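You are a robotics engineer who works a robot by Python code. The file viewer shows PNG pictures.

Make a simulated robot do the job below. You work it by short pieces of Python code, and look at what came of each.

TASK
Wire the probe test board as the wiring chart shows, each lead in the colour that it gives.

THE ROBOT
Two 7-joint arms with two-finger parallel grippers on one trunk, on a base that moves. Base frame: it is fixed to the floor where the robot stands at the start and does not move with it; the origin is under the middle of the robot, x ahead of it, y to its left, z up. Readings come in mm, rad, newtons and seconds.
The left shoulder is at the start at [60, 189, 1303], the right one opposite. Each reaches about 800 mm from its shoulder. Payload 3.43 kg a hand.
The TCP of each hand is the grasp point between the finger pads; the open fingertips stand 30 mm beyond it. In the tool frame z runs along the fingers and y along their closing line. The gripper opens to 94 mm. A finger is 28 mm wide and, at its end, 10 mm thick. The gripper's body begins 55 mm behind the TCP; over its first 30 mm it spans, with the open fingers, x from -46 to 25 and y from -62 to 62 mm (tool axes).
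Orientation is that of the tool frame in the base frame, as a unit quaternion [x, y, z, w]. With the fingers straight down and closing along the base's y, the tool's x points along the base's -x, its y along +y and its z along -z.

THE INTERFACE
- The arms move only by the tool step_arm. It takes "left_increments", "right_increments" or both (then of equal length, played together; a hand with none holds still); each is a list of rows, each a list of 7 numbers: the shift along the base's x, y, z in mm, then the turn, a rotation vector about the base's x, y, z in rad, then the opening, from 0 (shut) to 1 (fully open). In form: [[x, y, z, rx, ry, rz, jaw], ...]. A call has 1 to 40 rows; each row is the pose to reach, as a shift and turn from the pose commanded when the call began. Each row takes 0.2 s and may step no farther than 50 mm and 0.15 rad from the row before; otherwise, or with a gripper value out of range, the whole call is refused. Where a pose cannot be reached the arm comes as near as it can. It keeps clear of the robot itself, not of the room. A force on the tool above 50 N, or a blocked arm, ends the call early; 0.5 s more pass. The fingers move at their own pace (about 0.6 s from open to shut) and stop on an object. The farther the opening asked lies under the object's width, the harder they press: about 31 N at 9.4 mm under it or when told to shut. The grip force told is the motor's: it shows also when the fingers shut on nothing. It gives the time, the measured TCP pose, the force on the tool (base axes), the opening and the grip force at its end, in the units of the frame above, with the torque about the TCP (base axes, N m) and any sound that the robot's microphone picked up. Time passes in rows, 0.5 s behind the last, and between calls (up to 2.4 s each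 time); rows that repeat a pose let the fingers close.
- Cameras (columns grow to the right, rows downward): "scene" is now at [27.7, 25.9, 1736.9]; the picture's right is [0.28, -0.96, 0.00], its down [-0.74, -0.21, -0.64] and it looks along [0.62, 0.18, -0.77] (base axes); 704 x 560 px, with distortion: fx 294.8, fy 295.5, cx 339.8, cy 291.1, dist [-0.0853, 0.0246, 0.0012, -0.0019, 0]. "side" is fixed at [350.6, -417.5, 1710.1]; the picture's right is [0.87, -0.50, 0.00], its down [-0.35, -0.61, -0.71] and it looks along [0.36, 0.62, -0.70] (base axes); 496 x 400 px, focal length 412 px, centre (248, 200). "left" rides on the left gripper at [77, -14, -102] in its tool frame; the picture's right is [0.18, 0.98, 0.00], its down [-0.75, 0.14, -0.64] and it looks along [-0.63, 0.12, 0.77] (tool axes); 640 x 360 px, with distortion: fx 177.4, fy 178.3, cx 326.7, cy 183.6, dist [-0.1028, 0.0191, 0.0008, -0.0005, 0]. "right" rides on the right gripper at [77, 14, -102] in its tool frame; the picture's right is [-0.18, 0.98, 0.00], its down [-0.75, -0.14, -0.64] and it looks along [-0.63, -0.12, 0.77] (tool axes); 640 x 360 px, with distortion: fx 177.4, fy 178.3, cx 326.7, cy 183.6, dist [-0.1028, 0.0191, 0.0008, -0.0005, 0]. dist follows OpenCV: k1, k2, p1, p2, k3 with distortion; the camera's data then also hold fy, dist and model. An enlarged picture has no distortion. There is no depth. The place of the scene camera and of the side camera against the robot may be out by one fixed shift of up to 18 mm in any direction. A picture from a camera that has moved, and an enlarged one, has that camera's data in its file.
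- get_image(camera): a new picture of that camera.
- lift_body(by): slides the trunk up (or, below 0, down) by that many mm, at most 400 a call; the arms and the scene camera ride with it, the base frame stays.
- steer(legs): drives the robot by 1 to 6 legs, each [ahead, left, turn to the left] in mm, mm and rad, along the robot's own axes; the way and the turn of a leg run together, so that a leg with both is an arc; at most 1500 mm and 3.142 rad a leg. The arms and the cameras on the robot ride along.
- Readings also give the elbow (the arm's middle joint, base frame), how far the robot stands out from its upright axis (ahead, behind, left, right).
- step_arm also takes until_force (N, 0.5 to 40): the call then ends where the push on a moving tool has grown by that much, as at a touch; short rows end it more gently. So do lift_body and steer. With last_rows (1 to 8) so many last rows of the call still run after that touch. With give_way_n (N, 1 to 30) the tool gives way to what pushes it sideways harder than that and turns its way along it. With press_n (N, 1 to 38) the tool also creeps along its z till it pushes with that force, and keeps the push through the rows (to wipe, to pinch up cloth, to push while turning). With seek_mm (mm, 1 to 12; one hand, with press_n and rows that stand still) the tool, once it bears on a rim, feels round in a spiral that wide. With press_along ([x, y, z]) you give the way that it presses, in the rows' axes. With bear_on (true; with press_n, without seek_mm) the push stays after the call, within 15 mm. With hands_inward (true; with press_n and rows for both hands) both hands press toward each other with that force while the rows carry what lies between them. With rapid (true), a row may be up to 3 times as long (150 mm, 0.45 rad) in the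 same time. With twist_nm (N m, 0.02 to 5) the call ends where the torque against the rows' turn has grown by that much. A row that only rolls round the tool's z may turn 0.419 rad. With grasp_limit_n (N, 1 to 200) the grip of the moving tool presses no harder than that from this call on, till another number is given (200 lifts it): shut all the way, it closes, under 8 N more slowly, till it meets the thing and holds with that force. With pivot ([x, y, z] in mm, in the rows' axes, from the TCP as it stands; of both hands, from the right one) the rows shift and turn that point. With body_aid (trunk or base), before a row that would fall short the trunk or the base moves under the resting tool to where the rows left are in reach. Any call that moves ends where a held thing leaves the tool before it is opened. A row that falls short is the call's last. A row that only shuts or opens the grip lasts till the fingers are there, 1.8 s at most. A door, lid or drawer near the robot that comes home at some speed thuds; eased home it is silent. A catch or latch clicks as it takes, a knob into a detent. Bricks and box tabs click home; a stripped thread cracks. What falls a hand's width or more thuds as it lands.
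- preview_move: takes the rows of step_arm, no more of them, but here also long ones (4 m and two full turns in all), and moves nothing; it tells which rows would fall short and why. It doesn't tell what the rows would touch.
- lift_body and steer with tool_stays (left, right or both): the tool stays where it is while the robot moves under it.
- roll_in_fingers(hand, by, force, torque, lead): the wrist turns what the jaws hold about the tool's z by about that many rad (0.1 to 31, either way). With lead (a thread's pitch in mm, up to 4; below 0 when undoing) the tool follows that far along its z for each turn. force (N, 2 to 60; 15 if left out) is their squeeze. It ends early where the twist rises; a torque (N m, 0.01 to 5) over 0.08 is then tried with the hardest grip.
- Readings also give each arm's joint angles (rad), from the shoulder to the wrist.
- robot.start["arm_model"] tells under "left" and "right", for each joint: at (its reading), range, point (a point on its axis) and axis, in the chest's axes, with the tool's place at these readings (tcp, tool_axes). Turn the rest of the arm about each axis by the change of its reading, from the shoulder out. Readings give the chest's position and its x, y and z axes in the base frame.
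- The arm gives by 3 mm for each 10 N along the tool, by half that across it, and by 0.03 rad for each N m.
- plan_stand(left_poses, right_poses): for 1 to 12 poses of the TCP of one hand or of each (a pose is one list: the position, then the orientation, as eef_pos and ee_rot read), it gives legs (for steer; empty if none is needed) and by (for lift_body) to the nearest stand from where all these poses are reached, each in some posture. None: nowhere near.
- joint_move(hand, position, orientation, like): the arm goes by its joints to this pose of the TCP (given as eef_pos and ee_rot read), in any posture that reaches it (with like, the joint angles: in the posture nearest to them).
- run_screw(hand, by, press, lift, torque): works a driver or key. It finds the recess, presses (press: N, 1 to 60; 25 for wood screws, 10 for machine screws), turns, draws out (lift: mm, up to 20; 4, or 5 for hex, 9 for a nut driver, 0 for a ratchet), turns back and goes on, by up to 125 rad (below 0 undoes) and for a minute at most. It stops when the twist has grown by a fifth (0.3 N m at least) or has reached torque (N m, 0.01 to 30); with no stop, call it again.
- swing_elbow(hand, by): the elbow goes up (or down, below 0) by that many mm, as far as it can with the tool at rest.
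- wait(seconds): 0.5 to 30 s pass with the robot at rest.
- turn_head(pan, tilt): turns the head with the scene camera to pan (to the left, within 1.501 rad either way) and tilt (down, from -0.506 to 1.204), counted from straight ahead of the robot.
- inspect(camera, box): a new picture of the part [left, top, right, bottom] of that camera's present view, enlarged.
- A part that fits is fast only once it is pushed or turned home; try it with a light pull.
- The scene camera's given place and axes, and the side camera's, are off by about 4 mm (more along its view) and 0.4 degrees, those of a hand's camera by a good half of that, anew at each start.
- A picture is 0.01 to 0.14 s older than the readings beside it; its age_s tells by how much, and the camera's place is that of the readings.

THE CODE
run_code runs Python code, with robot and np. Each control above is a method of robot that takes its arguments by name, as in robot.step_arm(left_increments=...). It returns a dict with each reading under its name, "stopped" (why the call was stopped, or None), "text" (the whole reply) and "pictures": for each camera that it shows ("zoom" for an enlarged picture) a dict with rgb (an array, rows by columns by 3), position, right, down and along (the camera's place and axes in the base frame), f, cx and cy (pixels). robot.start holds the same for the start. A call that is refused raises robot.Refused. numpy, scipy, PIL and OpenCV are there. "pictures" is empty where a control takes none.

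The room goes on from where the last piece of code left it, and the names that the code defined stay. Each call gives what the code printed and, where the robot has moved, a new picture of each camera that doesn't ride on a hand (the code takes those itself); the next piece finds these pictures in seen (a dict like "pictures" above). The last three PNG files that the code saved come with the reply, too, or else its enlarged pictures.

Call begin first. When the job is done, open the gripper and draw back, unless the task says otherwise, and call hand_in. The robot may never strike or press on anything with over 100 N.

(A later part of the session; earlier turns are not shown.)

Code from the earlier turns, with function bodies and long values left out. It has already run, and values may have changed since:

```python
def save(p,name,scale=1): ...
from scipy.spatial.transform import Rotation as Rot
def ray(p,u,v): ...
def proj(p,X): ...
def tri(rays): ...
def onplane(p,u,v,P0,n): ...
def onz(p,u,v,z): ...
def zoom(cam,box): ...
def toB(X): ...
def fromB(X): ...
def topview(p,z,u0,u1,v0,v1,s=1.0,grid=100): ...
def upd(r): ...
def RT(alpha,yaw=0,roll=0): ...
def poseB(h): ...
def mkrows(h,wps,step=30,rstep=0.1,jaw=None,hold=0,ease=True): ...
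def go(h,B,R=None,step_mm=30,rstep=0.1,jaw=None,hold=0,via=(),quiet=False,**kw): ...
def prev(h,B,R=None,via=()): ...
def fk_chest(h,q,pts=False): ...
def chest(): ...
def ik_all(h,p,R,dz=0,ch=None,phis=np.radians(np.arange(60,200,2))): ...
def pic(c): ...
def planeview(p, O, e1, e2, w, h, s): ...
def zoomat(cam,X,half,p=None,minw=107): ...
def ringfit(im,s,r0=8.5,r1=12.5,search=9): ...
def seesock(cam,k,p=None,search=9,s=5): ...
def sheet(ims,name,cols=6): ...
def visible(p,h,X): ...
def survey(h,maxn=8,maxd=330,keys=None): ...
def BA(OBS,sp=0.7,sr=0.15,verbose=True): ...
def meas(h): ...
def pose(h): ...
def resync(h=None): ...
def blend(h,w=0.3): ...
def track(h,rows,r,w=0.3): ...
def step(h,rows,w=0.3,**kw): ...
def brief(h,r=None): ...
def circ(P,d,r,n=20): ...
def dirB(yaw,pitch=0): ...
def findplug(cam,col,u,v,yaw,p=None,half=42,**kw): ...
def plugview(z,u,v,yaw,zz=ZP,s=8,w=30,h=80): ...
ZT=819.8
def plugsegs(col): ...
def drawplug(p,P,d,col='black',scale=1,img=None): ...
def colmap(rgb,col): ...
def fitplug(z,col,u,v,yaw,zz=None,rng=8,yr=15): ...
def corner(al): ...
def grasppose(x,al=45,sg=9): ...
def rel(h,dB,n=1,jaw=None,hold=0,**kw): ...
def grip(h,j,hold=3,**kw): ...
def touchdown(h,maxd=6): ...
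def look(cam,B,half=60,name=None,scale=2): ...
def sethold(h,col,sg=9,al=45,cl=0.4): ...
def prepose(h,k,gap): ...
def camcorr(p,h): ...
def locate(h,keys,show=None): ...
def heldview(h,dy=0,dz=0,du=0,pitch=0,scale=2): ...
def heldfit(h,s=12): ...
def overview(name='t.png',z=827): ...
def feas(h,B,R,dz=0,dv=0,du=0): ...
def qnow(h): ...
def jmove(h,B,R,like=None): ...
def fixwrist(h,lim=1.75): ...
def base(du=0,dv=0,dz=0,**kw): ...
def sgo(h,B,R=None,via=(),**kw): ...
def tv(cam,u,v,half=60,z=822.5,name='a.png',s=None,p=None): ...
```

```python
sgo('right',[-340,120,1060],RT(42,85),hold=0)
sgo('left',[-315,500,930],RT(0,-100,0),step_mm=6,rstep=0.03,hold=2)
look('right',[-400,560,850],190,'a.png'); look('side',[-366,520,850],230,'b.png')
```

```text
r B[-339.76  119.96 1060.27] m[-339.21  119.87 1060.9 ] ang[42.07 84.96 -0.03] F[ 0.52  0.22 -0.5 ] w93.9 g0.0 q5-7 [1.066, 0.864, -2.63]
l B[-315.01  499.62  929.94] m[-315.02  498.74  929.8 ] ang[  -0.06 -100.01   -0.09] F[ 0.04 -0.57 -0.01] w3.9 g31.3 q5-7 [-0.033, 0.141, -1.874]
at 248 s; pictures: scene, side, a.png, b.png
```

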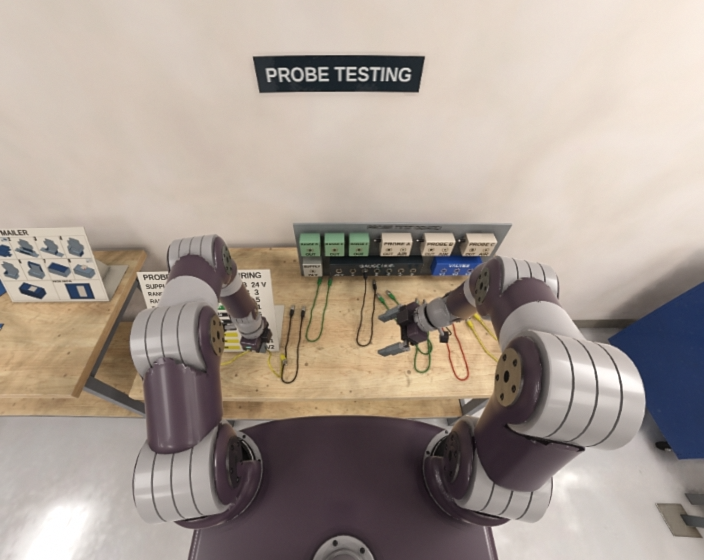

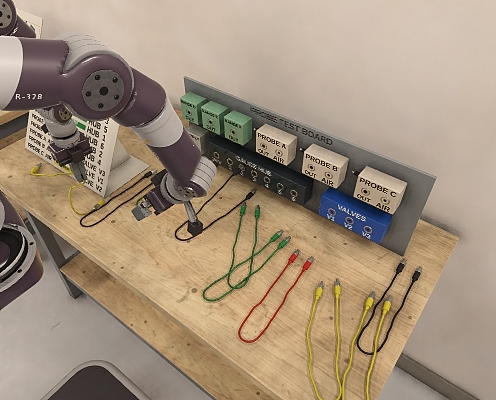

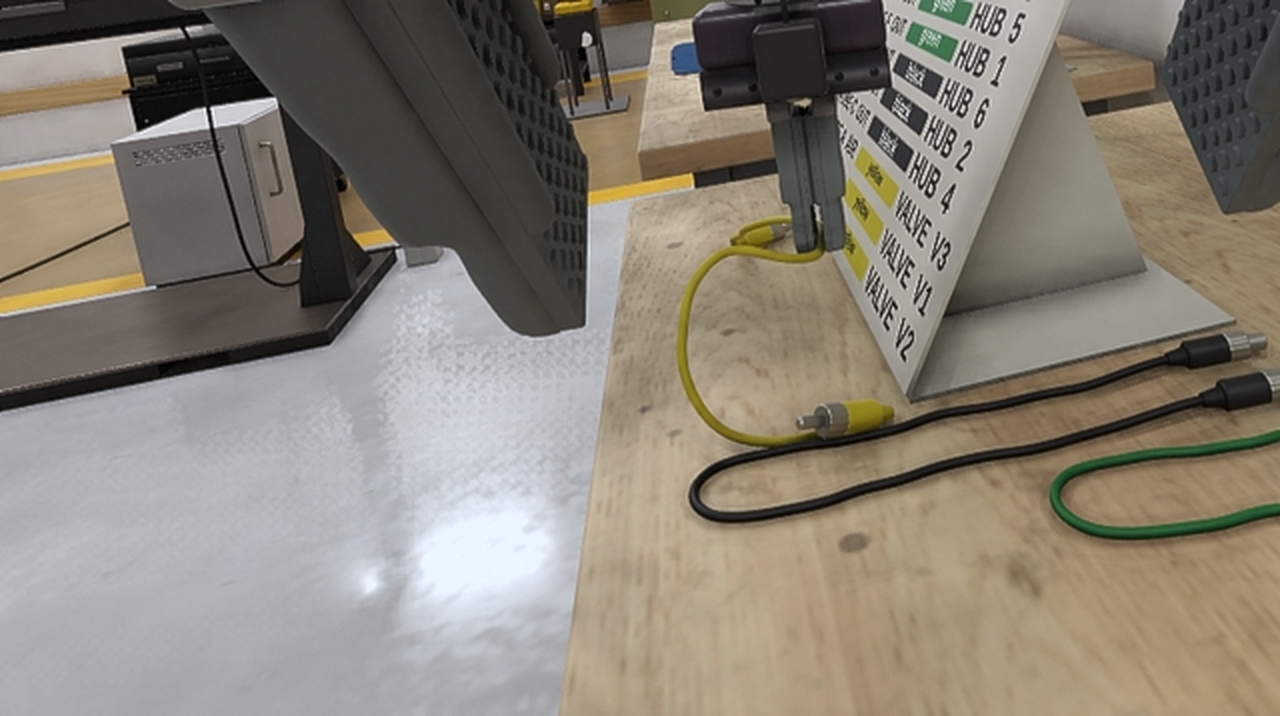

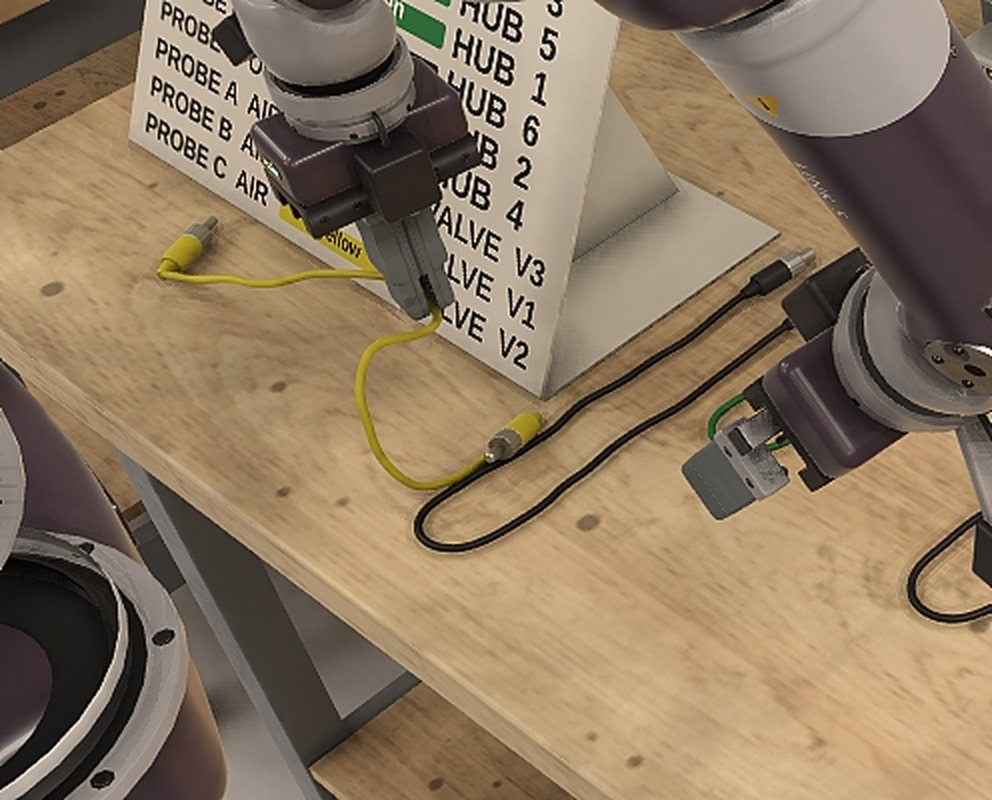

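```python
sgo('left',[-325,525,860],RT(0,-100,0),step_mm=5,rstep=0.03,hold=2)
look('right',[-400,560,850],190,'a.png'); look('side',[-366,560,850],230,'b.png')
```

```text
l B[-325.43  524.91  860.36] m[-326.44  524.7   861.2 ] ang[ -0.07 -99.99   0.03] F[-0.11 -0.05  0.32] w3.9 g30.9 q5-7 [-0.024, 0.099, -1.958]
at 251 s; pictures: scene, side, a.png, b.png
```

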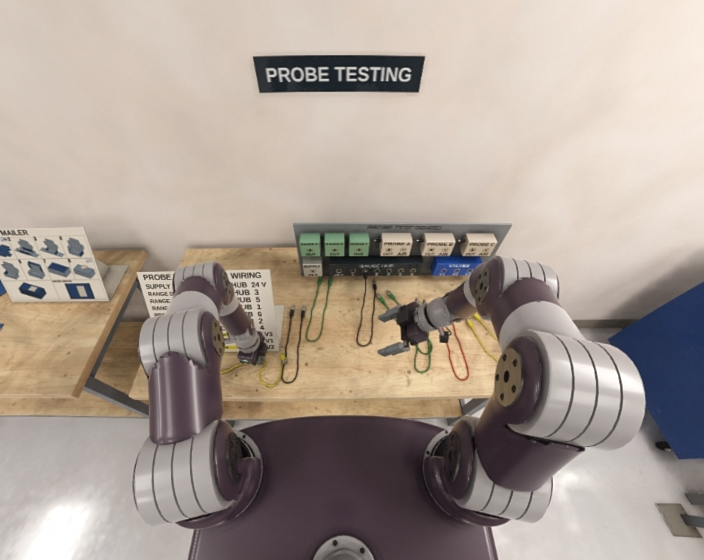

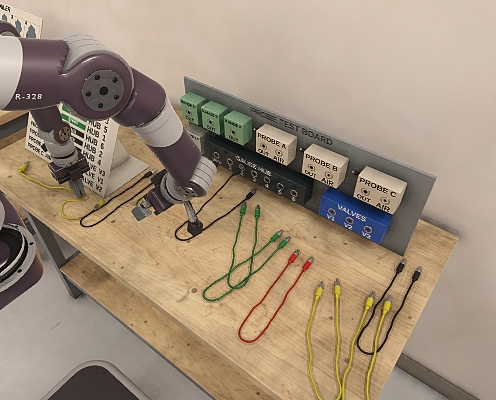

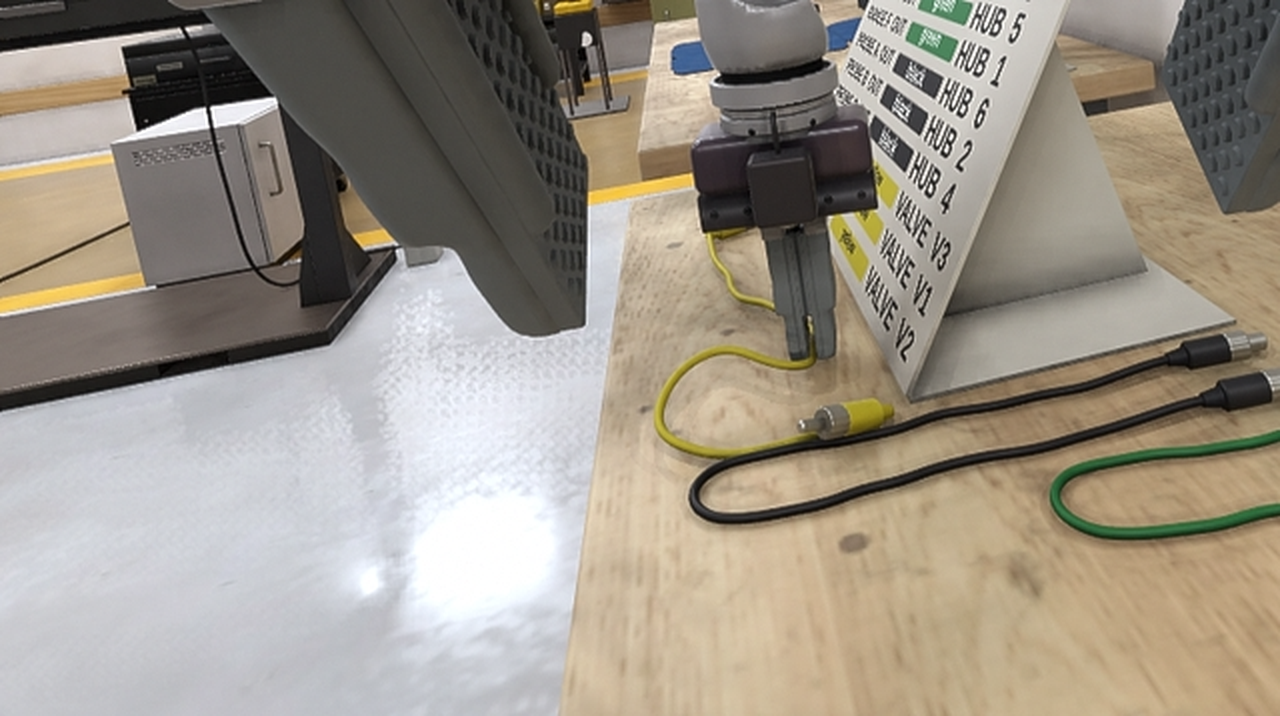

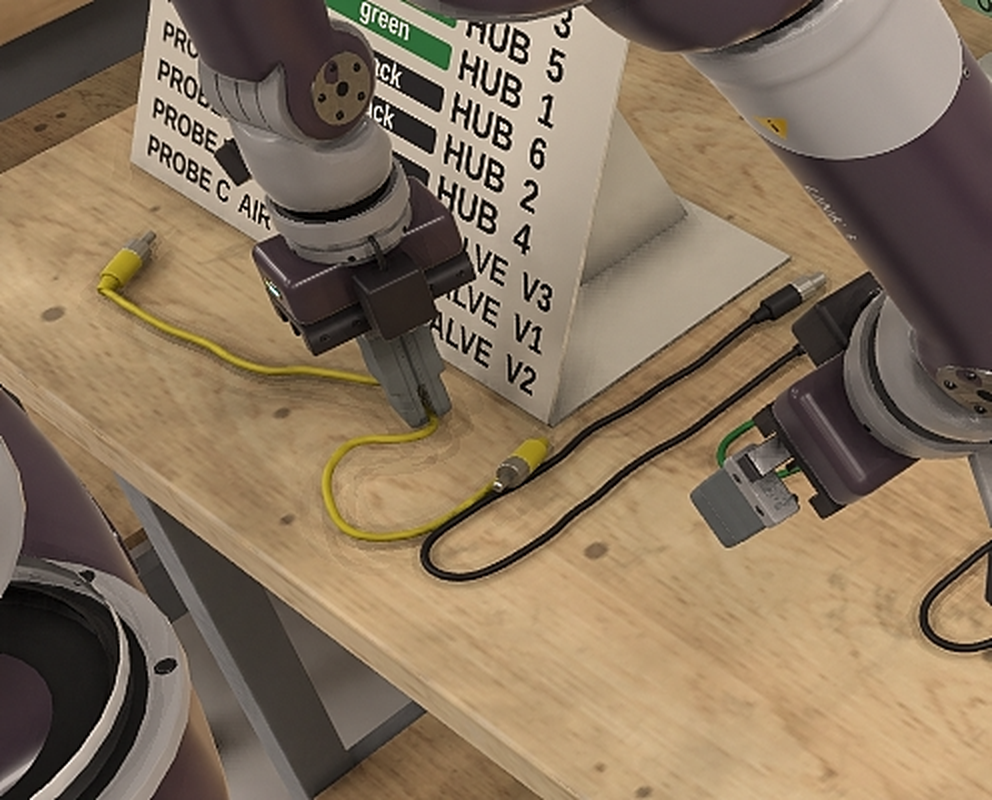

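```python
rel('left',[0,0,-5],2); grip('left',0.16,4); rel('left',[-5,0,70],6,hold=1)
look('side',[-366,560,850],230,'a.png')
sgo('right',[-260,-20,1150],RT(30,0),jaw=0.3,via=[([-300,60,1130],RT(35,45))])
sgo('left',[-330,330,1150],RT(20,0),via=[([-370,450,1050],RT(0,-60))],jaw=0.3)
print(toB(chest()[0])); base(dz=-float(chest()[0][2]-1190))
overview()
```

```text
r B[-260.    -20.02 1149.76] m[-260.01  -20.08 1149.2 ] ang[30.    0.04 -0.03] F[-0.53  0.55  0.1 ] w28.5 g0.2 q5-7 [1.501, 0.122, -1.717]
l B[-330.21  330.08 1150.39] m[-330.7   330.28 1151.3 ] ang[19.96 -0.01  0.05] F[-0.15 -0.37 -0.2 ] w27.9 g0.0 q5-7 [1.098, -0.136, -0.756]
[-742.73  247.19 1354.2 ]
lift None
base [-743.5   248.48 1196.2 ] 0.392
l B[-330.58  331.1   986.2 ] m[-330.58  331.1   986.2 ] ang[19.88 -0.03  0.16] F[-0.08 -0.01 -0.04] w27.9 g0.0 q5-7 [1.201, -0.131, -0.859]
r B[-259.72  -20.42  985.8 ] m[-259.72  -20.42  985.8 ] ang[30.14  0.14 -0.02] F[ 0.14 -0.07 -0.15] w28.5 g0.0 q5-7 [1.567, 0.12, -1.782]
at 268 s; pictures: scene, side, a.png, t.png
```

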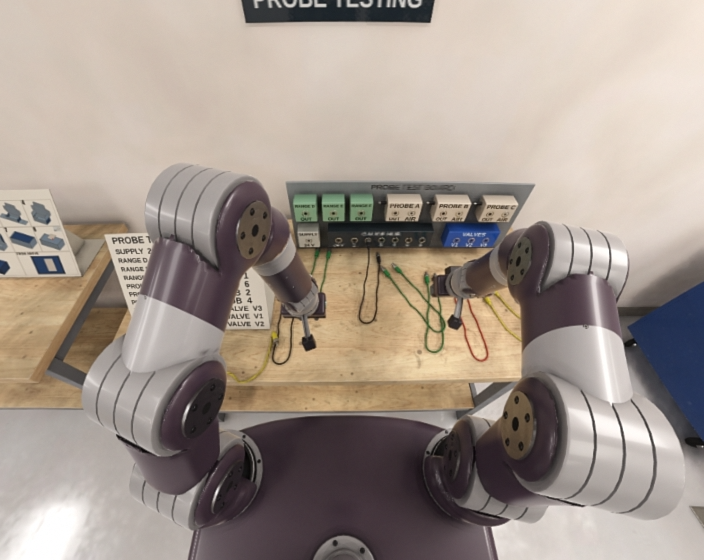

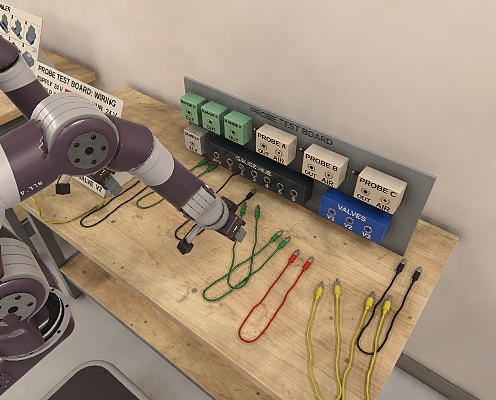

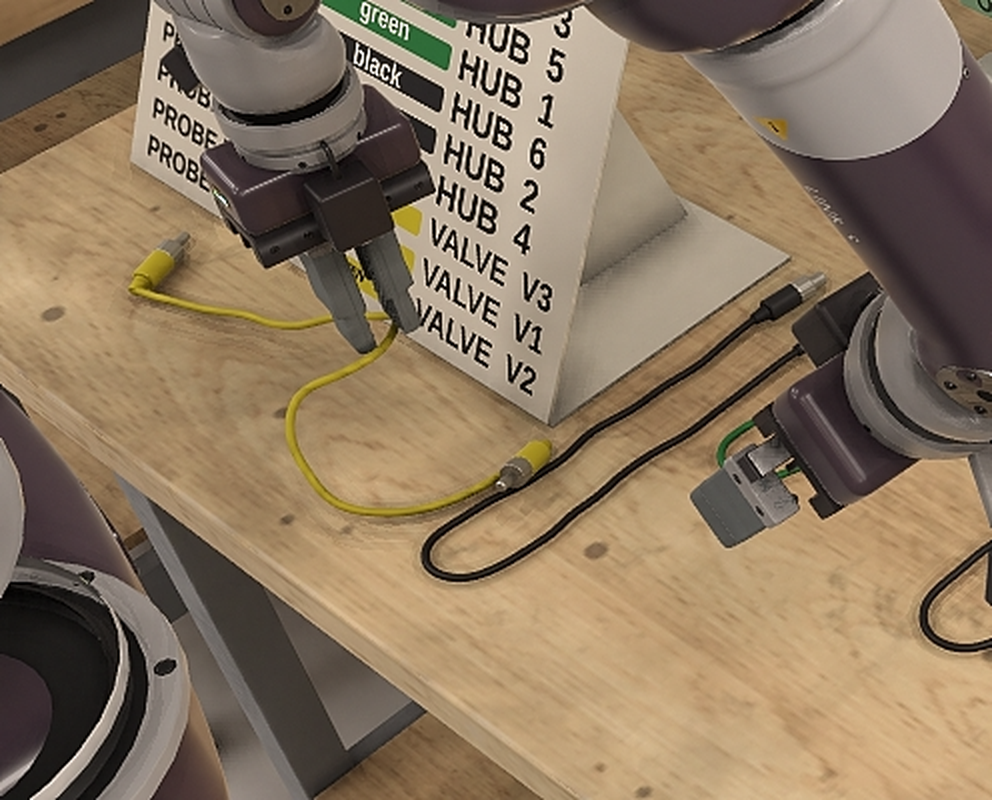

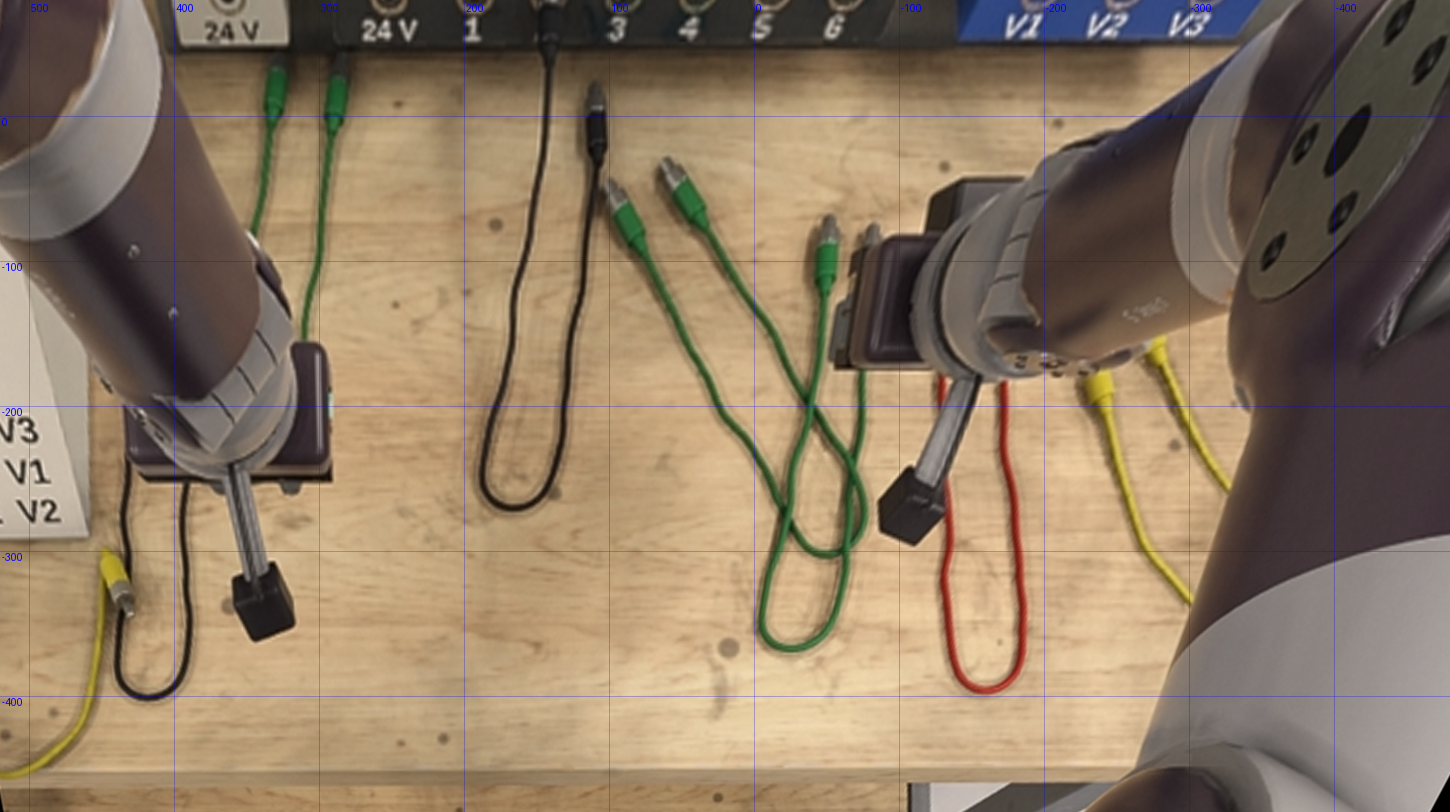

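```python
sgo('left',[-230,280,1000],RT(30,0))
look('side',[-366,600,850],230,'a.png')
```

```text
l B[-229.93  280.08  999.7 ] m[-229.76  280.27  999.  ] ang[29.93  0.03 -0.02] F[0.73 0.45 0.7 ] w27.9 g0.0 q5-7 [1.414, -0.208, -1.038]
at 269 s; pictures: scene, side, a.png
```

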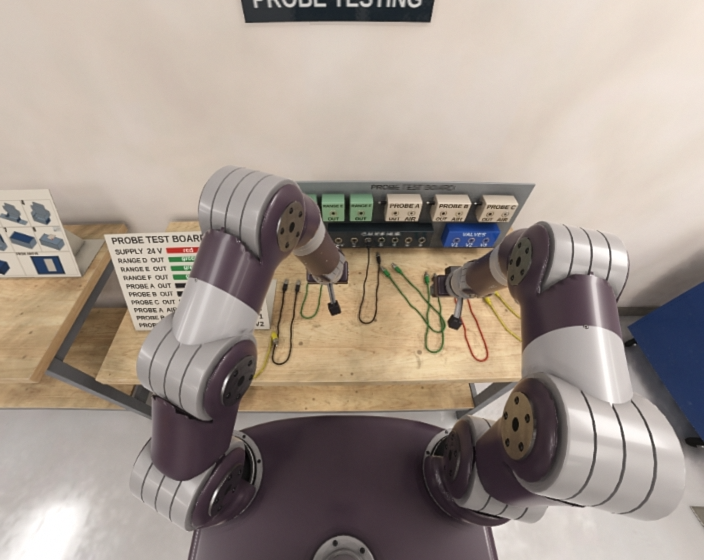

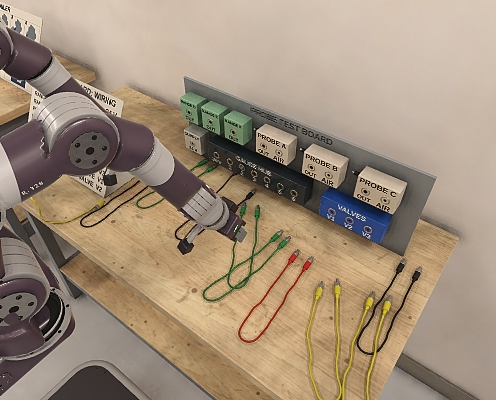

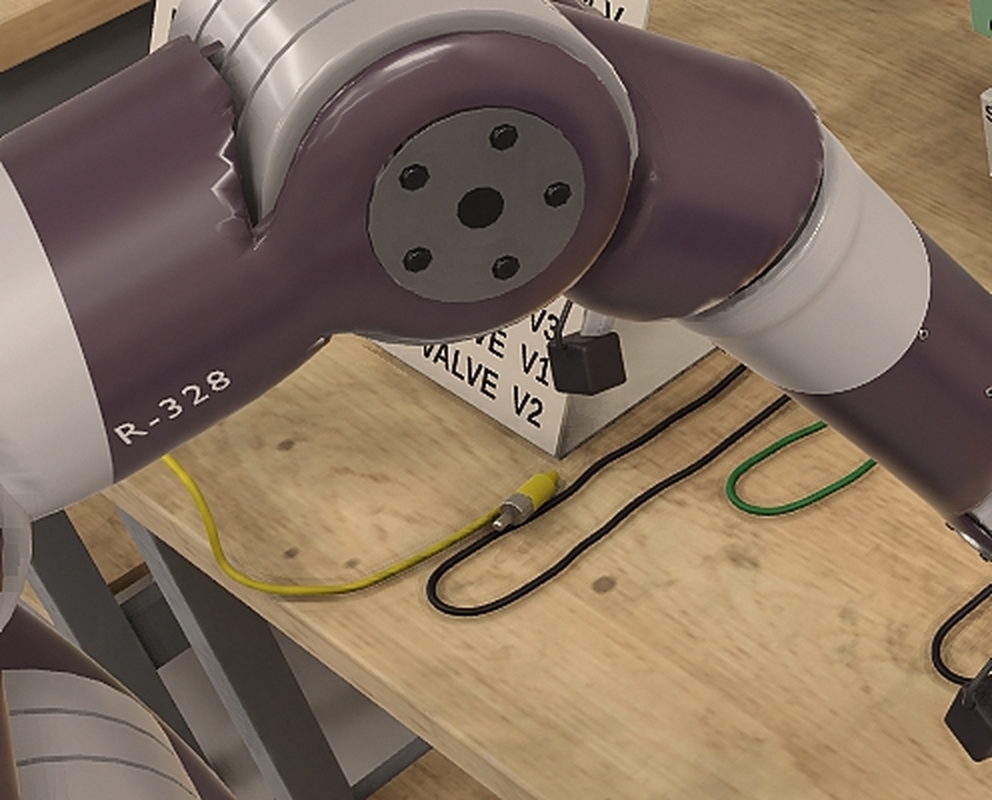

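```python
sgo('left',[-390,560,1020],RT(15,80),via=[([-350,350,1030],RT(20,40))],jaw=1,hold=2)
p=pic('left'); topview(camcorr(zoom('left',[180,0,480,190]),'left'),824,-500,-260,380,900,2.5,50).save('a.png')
```

```text
l B[-390.15  560.24 1019.97] m[-390.49  560.82 1019.9 ] ang[15.08 79.99 -0.04] F[-0.04  0.53  0.08] w94.0 g0.1 q5-7 [2.278, -0.323, -1.159]
at 273 s; pictures: scene, side, a.png
```

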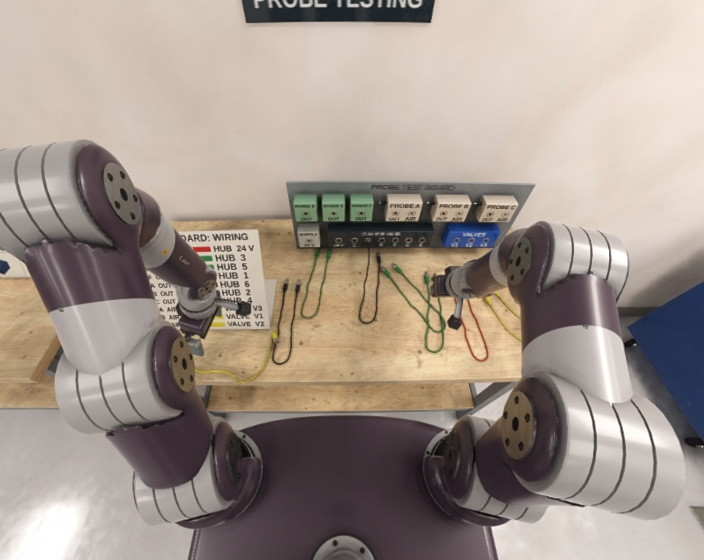

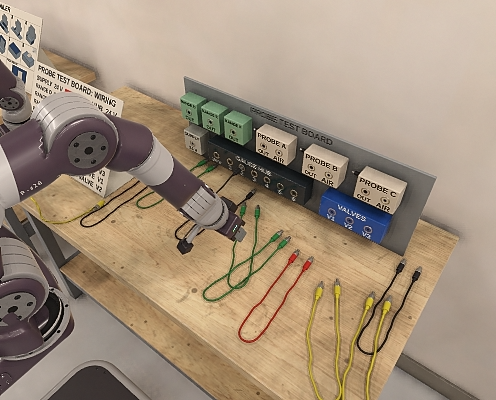

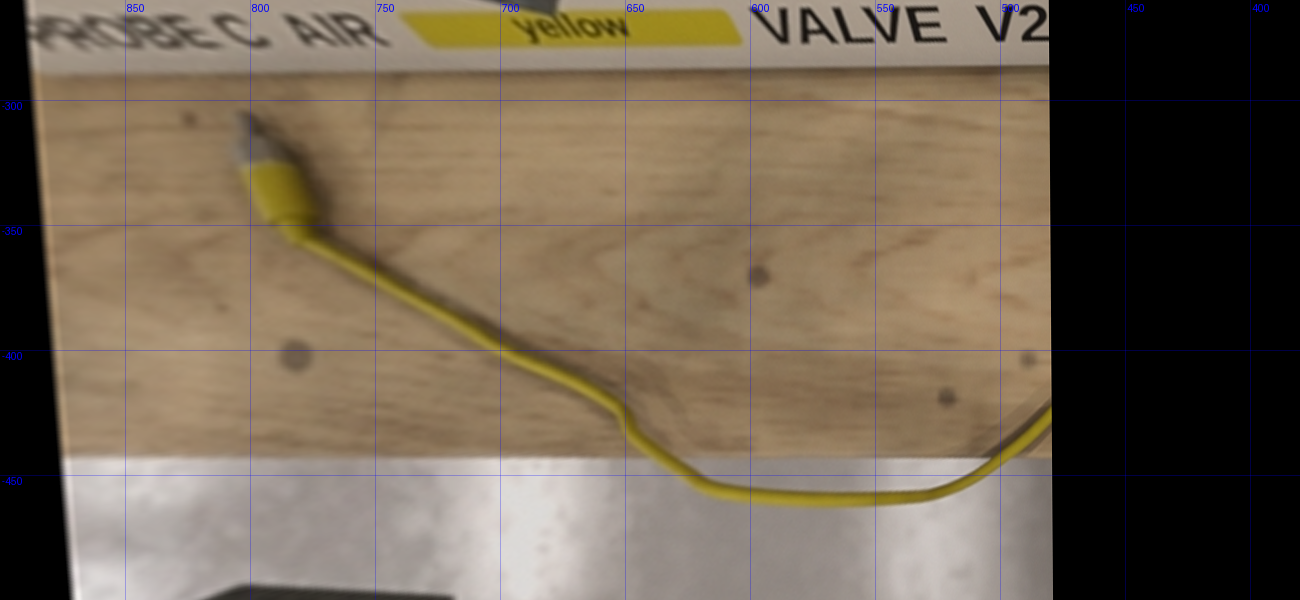

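```python
CS={'left':{},'right':{}}
def pic(c):
    p=robot.get_image(camera=c)['pictures'][c]
    if c in CS:
        pm,Rm=meas(c); C=np.stack([p['right'],p['down'],p['along']],1)
        CS[c][tuple(np.round(pm))]=(Rm.T@C,Rm.T@(p['position']-pm))
    return p
def camR(h,p):
    Cm=Rot.from_matrix(np.array([v[0] for v in CS[h].values()])).mean().as_matrix()
    C=Rot.from_matrix(np.stack([p['right'],p['down'],p['along']],1)).as_matrix()
    return C@Cm.T
pic('left');pic('right')
sgo('left',[-330,380,1030],RT(25,20),jaw=0.3); pic('left'); fixwrist('left'); pic('left')
sgo('right',[-230,-60,1030],RT(35,0)); pic('right'); fixwrist('right',1.5); pic('right')
sgo('left',[-125,300,890],RT(40,0),jaw=0.22,hold=2)
tv('left',-90,315,60)
```

```text
l B[-330.27  379.5  1030.12] m[-330.9   378.33 1030.4 ] ang[25.12 19.97 -0.02] F[ 0.04  0.09 -0.2 ] w28.4 g0.1 q5-7 [1.466, -0.265, -0.852]
r B[-229.94  -60.07 1029.55] m[-229.8   -60.23 1028.5 ] ang[34.91 -0.07  0.05] F[-1.25 -0.13 -1.2 ] w28.5 g0.0 q5-7 [1.457, 0.195, -1.735]
l B[-124.83  299.93  890.09] m[-124.44  299.78  890.3 ] ang[40.01  0.07 -0.06] F[ 0.48 -0.52 -0.43] w20.6 g0.0 q5-7 [0.831, -0.269, -0.567]
at 279 s; pictures: scene, side, a.png
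```

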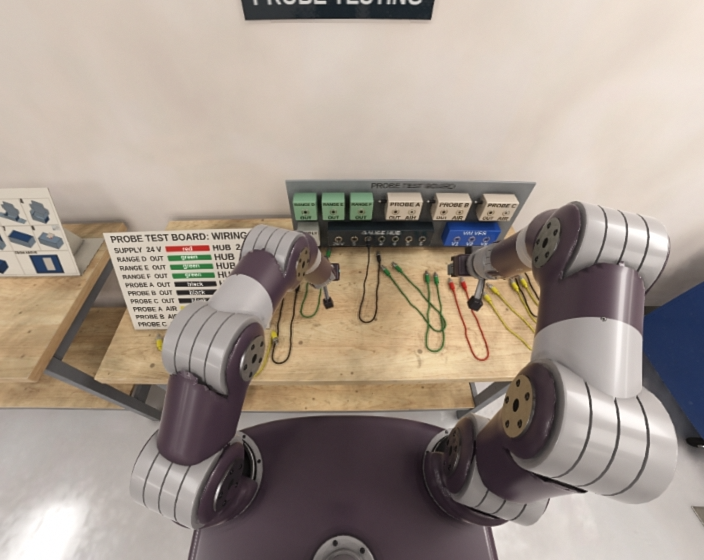

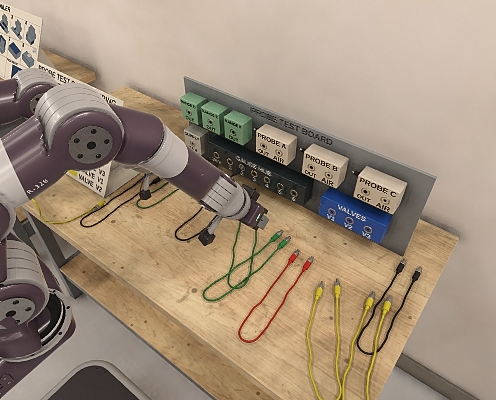

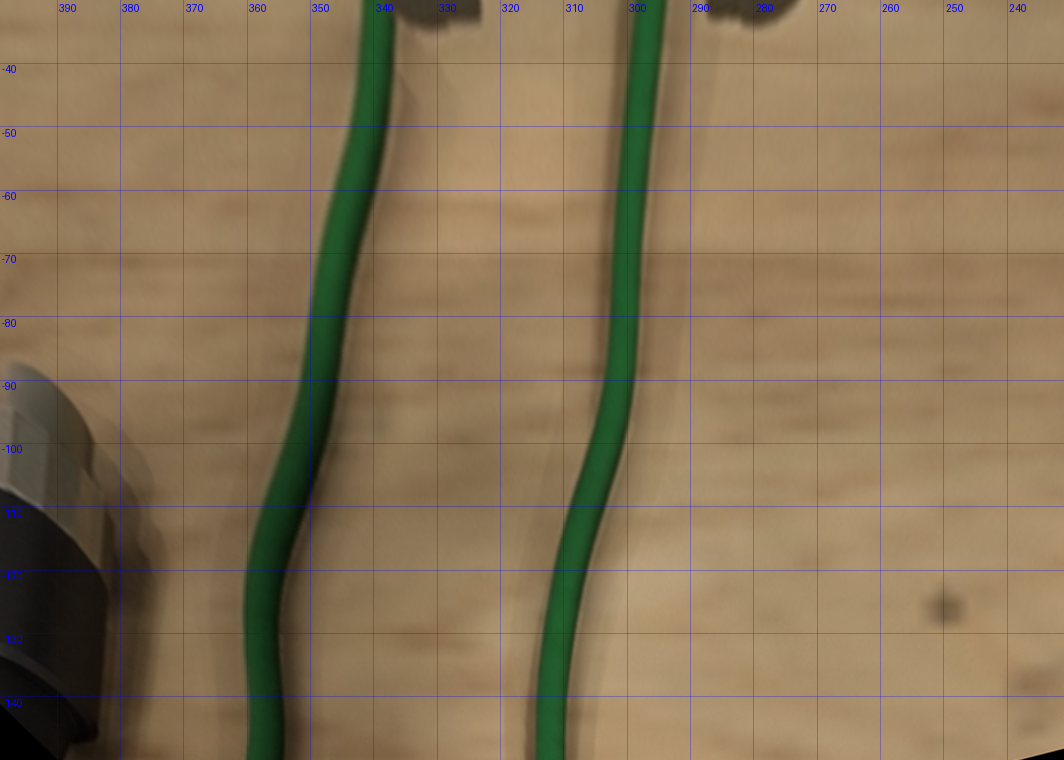

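```python
def pinch(h,u,v,yaw,al=15,jaw=0.2):
    cu,cz=corner(al); d=np.array([np.cos(np.radians(yaw)),np.sin(np.radians(yaw)),0])
    off=min(2*(np.tan(np.radians(90-al))-np.tan(np.radians(al)))/2,14)
    B=np.array([u,v,ZT+cz])-d*(cu+off)
    sgo(h,B+[0,0,3],RT(al,yaw),via=[(B+[0,0,25],RT(al,yaw))],jaw=jaw,step_mm=15)
    r=touchdown(h,7); print('touch',bool(r['stopped']),toB(pose(h)[0])[2]-B[2])
    rel(h,[0,0,0.2]); grip(h,0,4); brief(h); return B
B=pinch('left',-78,300.5,-3)
rel('left',[0,0,4],2); rel('left',[-125,-45,0],20,hold=2); brief('left')
look('side',[-200,270,830],200,'a.png'); tv('left',-130,270,80,name='b.png')
```

```text
Traceback (most recent call last):
  File "code55", line 9, in <module>
    B=pinch('left',-78,300.5,-3)
  File "code55", line 6, in pinch
    sgo(h,B+[0,0,3],RT(al,yaw),via=[(B+[0,0,25],RT(al,yaw))],jaw=jaw,step_mm=15)
    ~~~^^^^^^^^^^^^^^^^^^^^^^^^^^^^^^^^^^^^^^^^^^^^^^^^^^^^^^^^^^^^^^^^^^^^^^^^^
  File "code33", line 6, in sgo
    if 'every row is in reach' not in t: raise Exception(t)
                                         ^^^^^^^^^^^^^^^^^^
Exception: left hand would fall short: row 2, 3 (row 2: joint 5 at its end (1 is at the shoulder); short by 19.0 mm and 0.157 rad; another posture of the arm reaches the last pose; with body_aid the robot looks for a place from which the rows are in reach)
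at 279 s; pictures: scene, side
```

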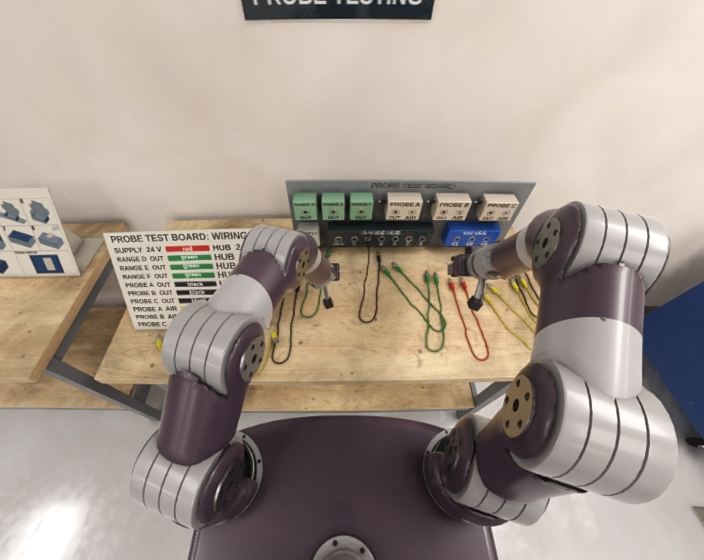

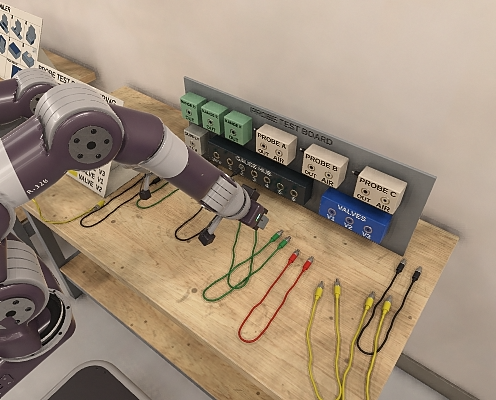

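```python
def flip(h):
    q=qnow(h); q2=q.copy(); q2[4]-=np.sign(q[4])*np.pi; q2[5]=-q[5]; q2[6]=(q[6]+2*np.pi)%(2*np.pi)-np.pi
    q2[4]=np.clip(q2[4],-2.8,2.8); q2[6]=np.clip(q2[6],-2.95,2.95)
    jmove(h,toB(pose(h)[0]),pose(h)[1],q2)
def sgo(h,B,R=None,via=(),**kw):
    t=prev(h,B,R,via)
    if 'every row is in reach' not in t:
        b=toB(pose(h)[0])
        if 'another posture' in t and b[2]>940 and b[0]<-120 and abs(qnow(h)[5])<0.6:
            flip(h); t=prev(h,B,R,via)
        if 'every row is in reach' not in t: raise Exception(t)
    return go(h,B,R,via=via,**kw)
sgo('left',[-180,290,1070],RT(40,0)); sgo('right',[-230,-40,1130],RT(35,0))
base(dz=-90)
if qnow('left')[5]<0: flip('left')
B=pinch('left',-78,300.5,-3)
rel('left',[0,0,4],2); rel('left',[-125,-45,0],20,hold=2); brief('left')
look('side',[-200,270,830],200,'a.png'); tv('left',-130,270,80,name='b.png')
```

```text
l B[-179.48  289.79 1070.  ] m[-178.26  289.31 1070.  ] ang[40.05  0.1  -0.08] F[ 0.08  0.18 -0.8 ] w20.6 g0.1 q5-7 [1.428, -0.239, -1.126]
r B[-230.21  -40.47 1129.46] m[-230.71  -41.56 1128.2 ] ang[35.   -0.09  0.  ] F[ 0.15  0.37 -1.1 ] w28.5 g0.0 q5-7 [0.82, 0.222, -1.044]
lift None
base [-742.36  248.87 1101.7 ] 0.392
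l B[-178.48  289.84  980.9 ] m[-178.48  289.84  980.9 ] ang[39.93  0.34 -0.21] F[0.1  0.15 0.15] w20.6 g0.2 q5-7 [1.414, -0.241, -1.11]
r B[-230.97  -40.37 1039.5 ] m[-230.97  -40.37 1039.5 ] ang[34.99 -0.3   0.  ] F[ 0.05 -0.24  0.4 ] w28.5 g0.1 q5-7 [0.85, 0.216, -1.075]
l B[-178.36  290.05  981.02] m[-178.08  290.54  981.3 ] ang[39.94  0.25 -0.14] F[ 0.5 -0.1  0. ] w20.6 g0.0 q5-7 [-1.635, 0.241, 1.934]
l B[-76.01 300.49 855.1 ] m[-76.71 300.76 854.4 ] ang[14.92 -2.93  0.07] F[-0.61 -0.94  0.2 ] w18.2 g0.0 q5-7 [-0.072, 0.805, 0.232]
touch True 0.3987585798925011
l B[-75.66 300.43 852.96] m[-75.21 300.46 853.  ] ang[14.86 -2.83  0.01] F[-0.03  0.17  0.16] w3.7 g31.4 q5-7 [-0.061, 0.799, 0.223]
l B[-200.38  255.02  857.14] m[-200.    254.16  858.1 ] ang[14.82 -2.77 -0.06] F[ 0.43 -0.06 -0.04] w3.7 g30.6 q5-7 [-0.23, 0.367, 0.552]
at 301 s; pictures: scene, side, a.png, b.png
```

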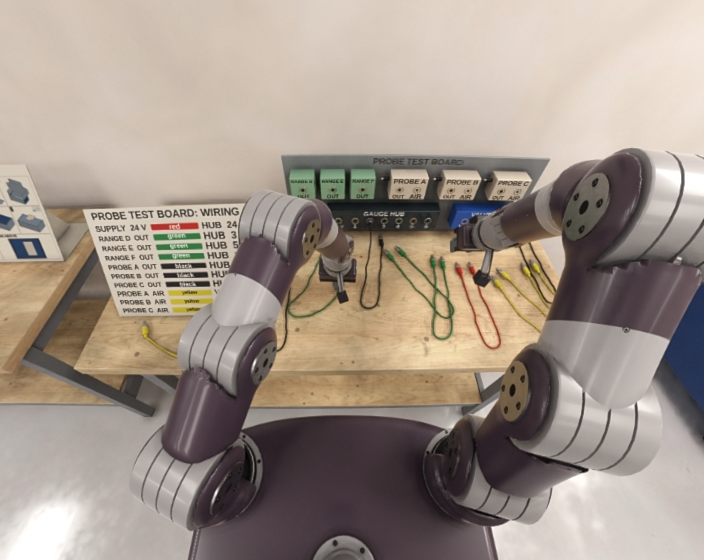

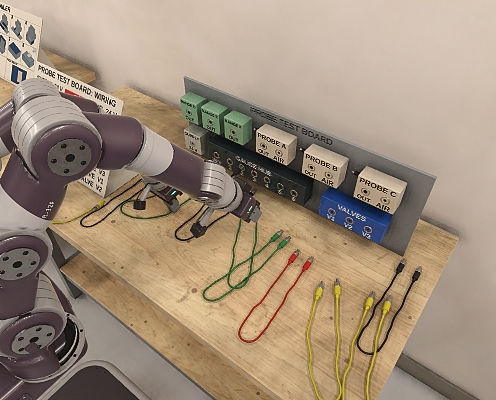

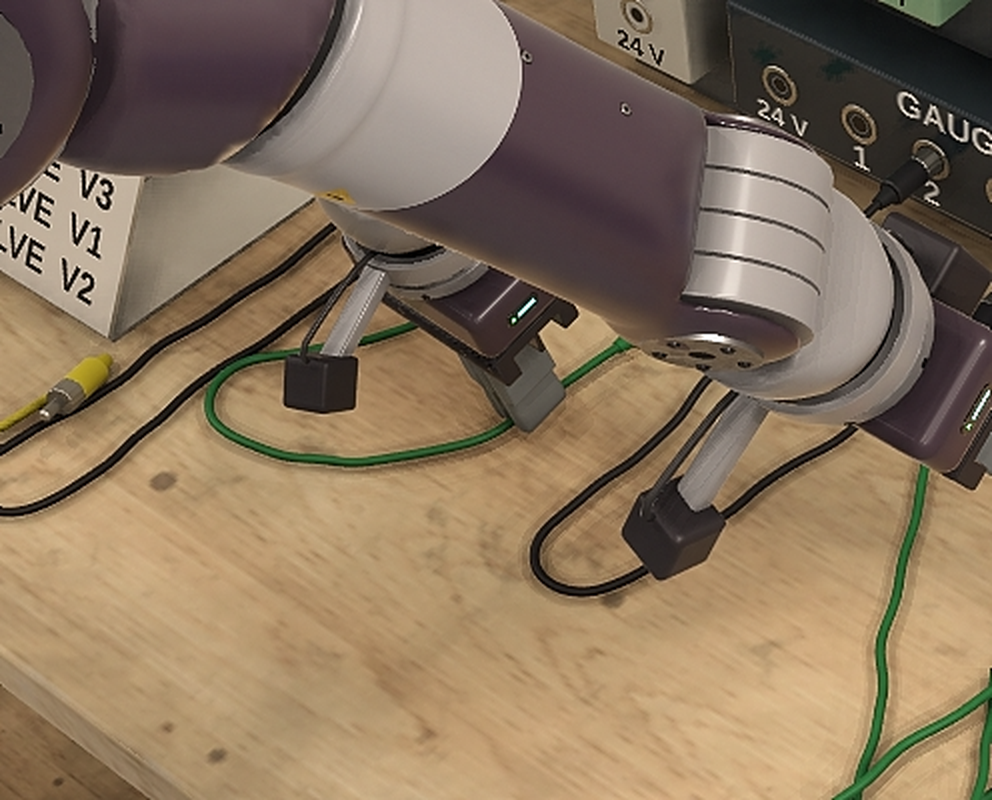

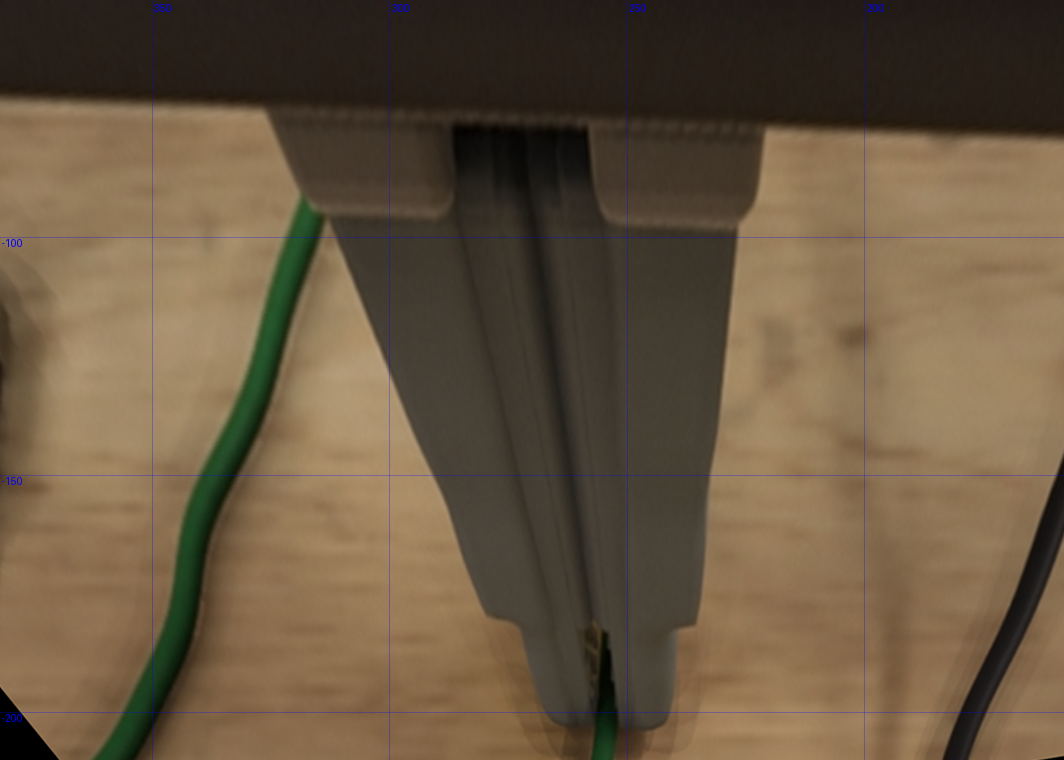

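```python
rel('left',[0,0,-3],1); grip('left',0.2); rel('left',[0,0,40],3)
sgo('left',[-215,290,930],RT(40,0),jaw=1,hold=2)
tv('left',-100,290,130,name='b.png',z=826)
```

```text
l B[-215.02  290.12  930.21] m[-215.05  290.4   930.7 ] ang[40.01 -0.03 -0.02] F[-0.33  0.07  0.18] w94.0 g0.1 q5-7 [-1.96, 0.278, 2.293]
at 306 s; pictures: scene, side, b.png
```

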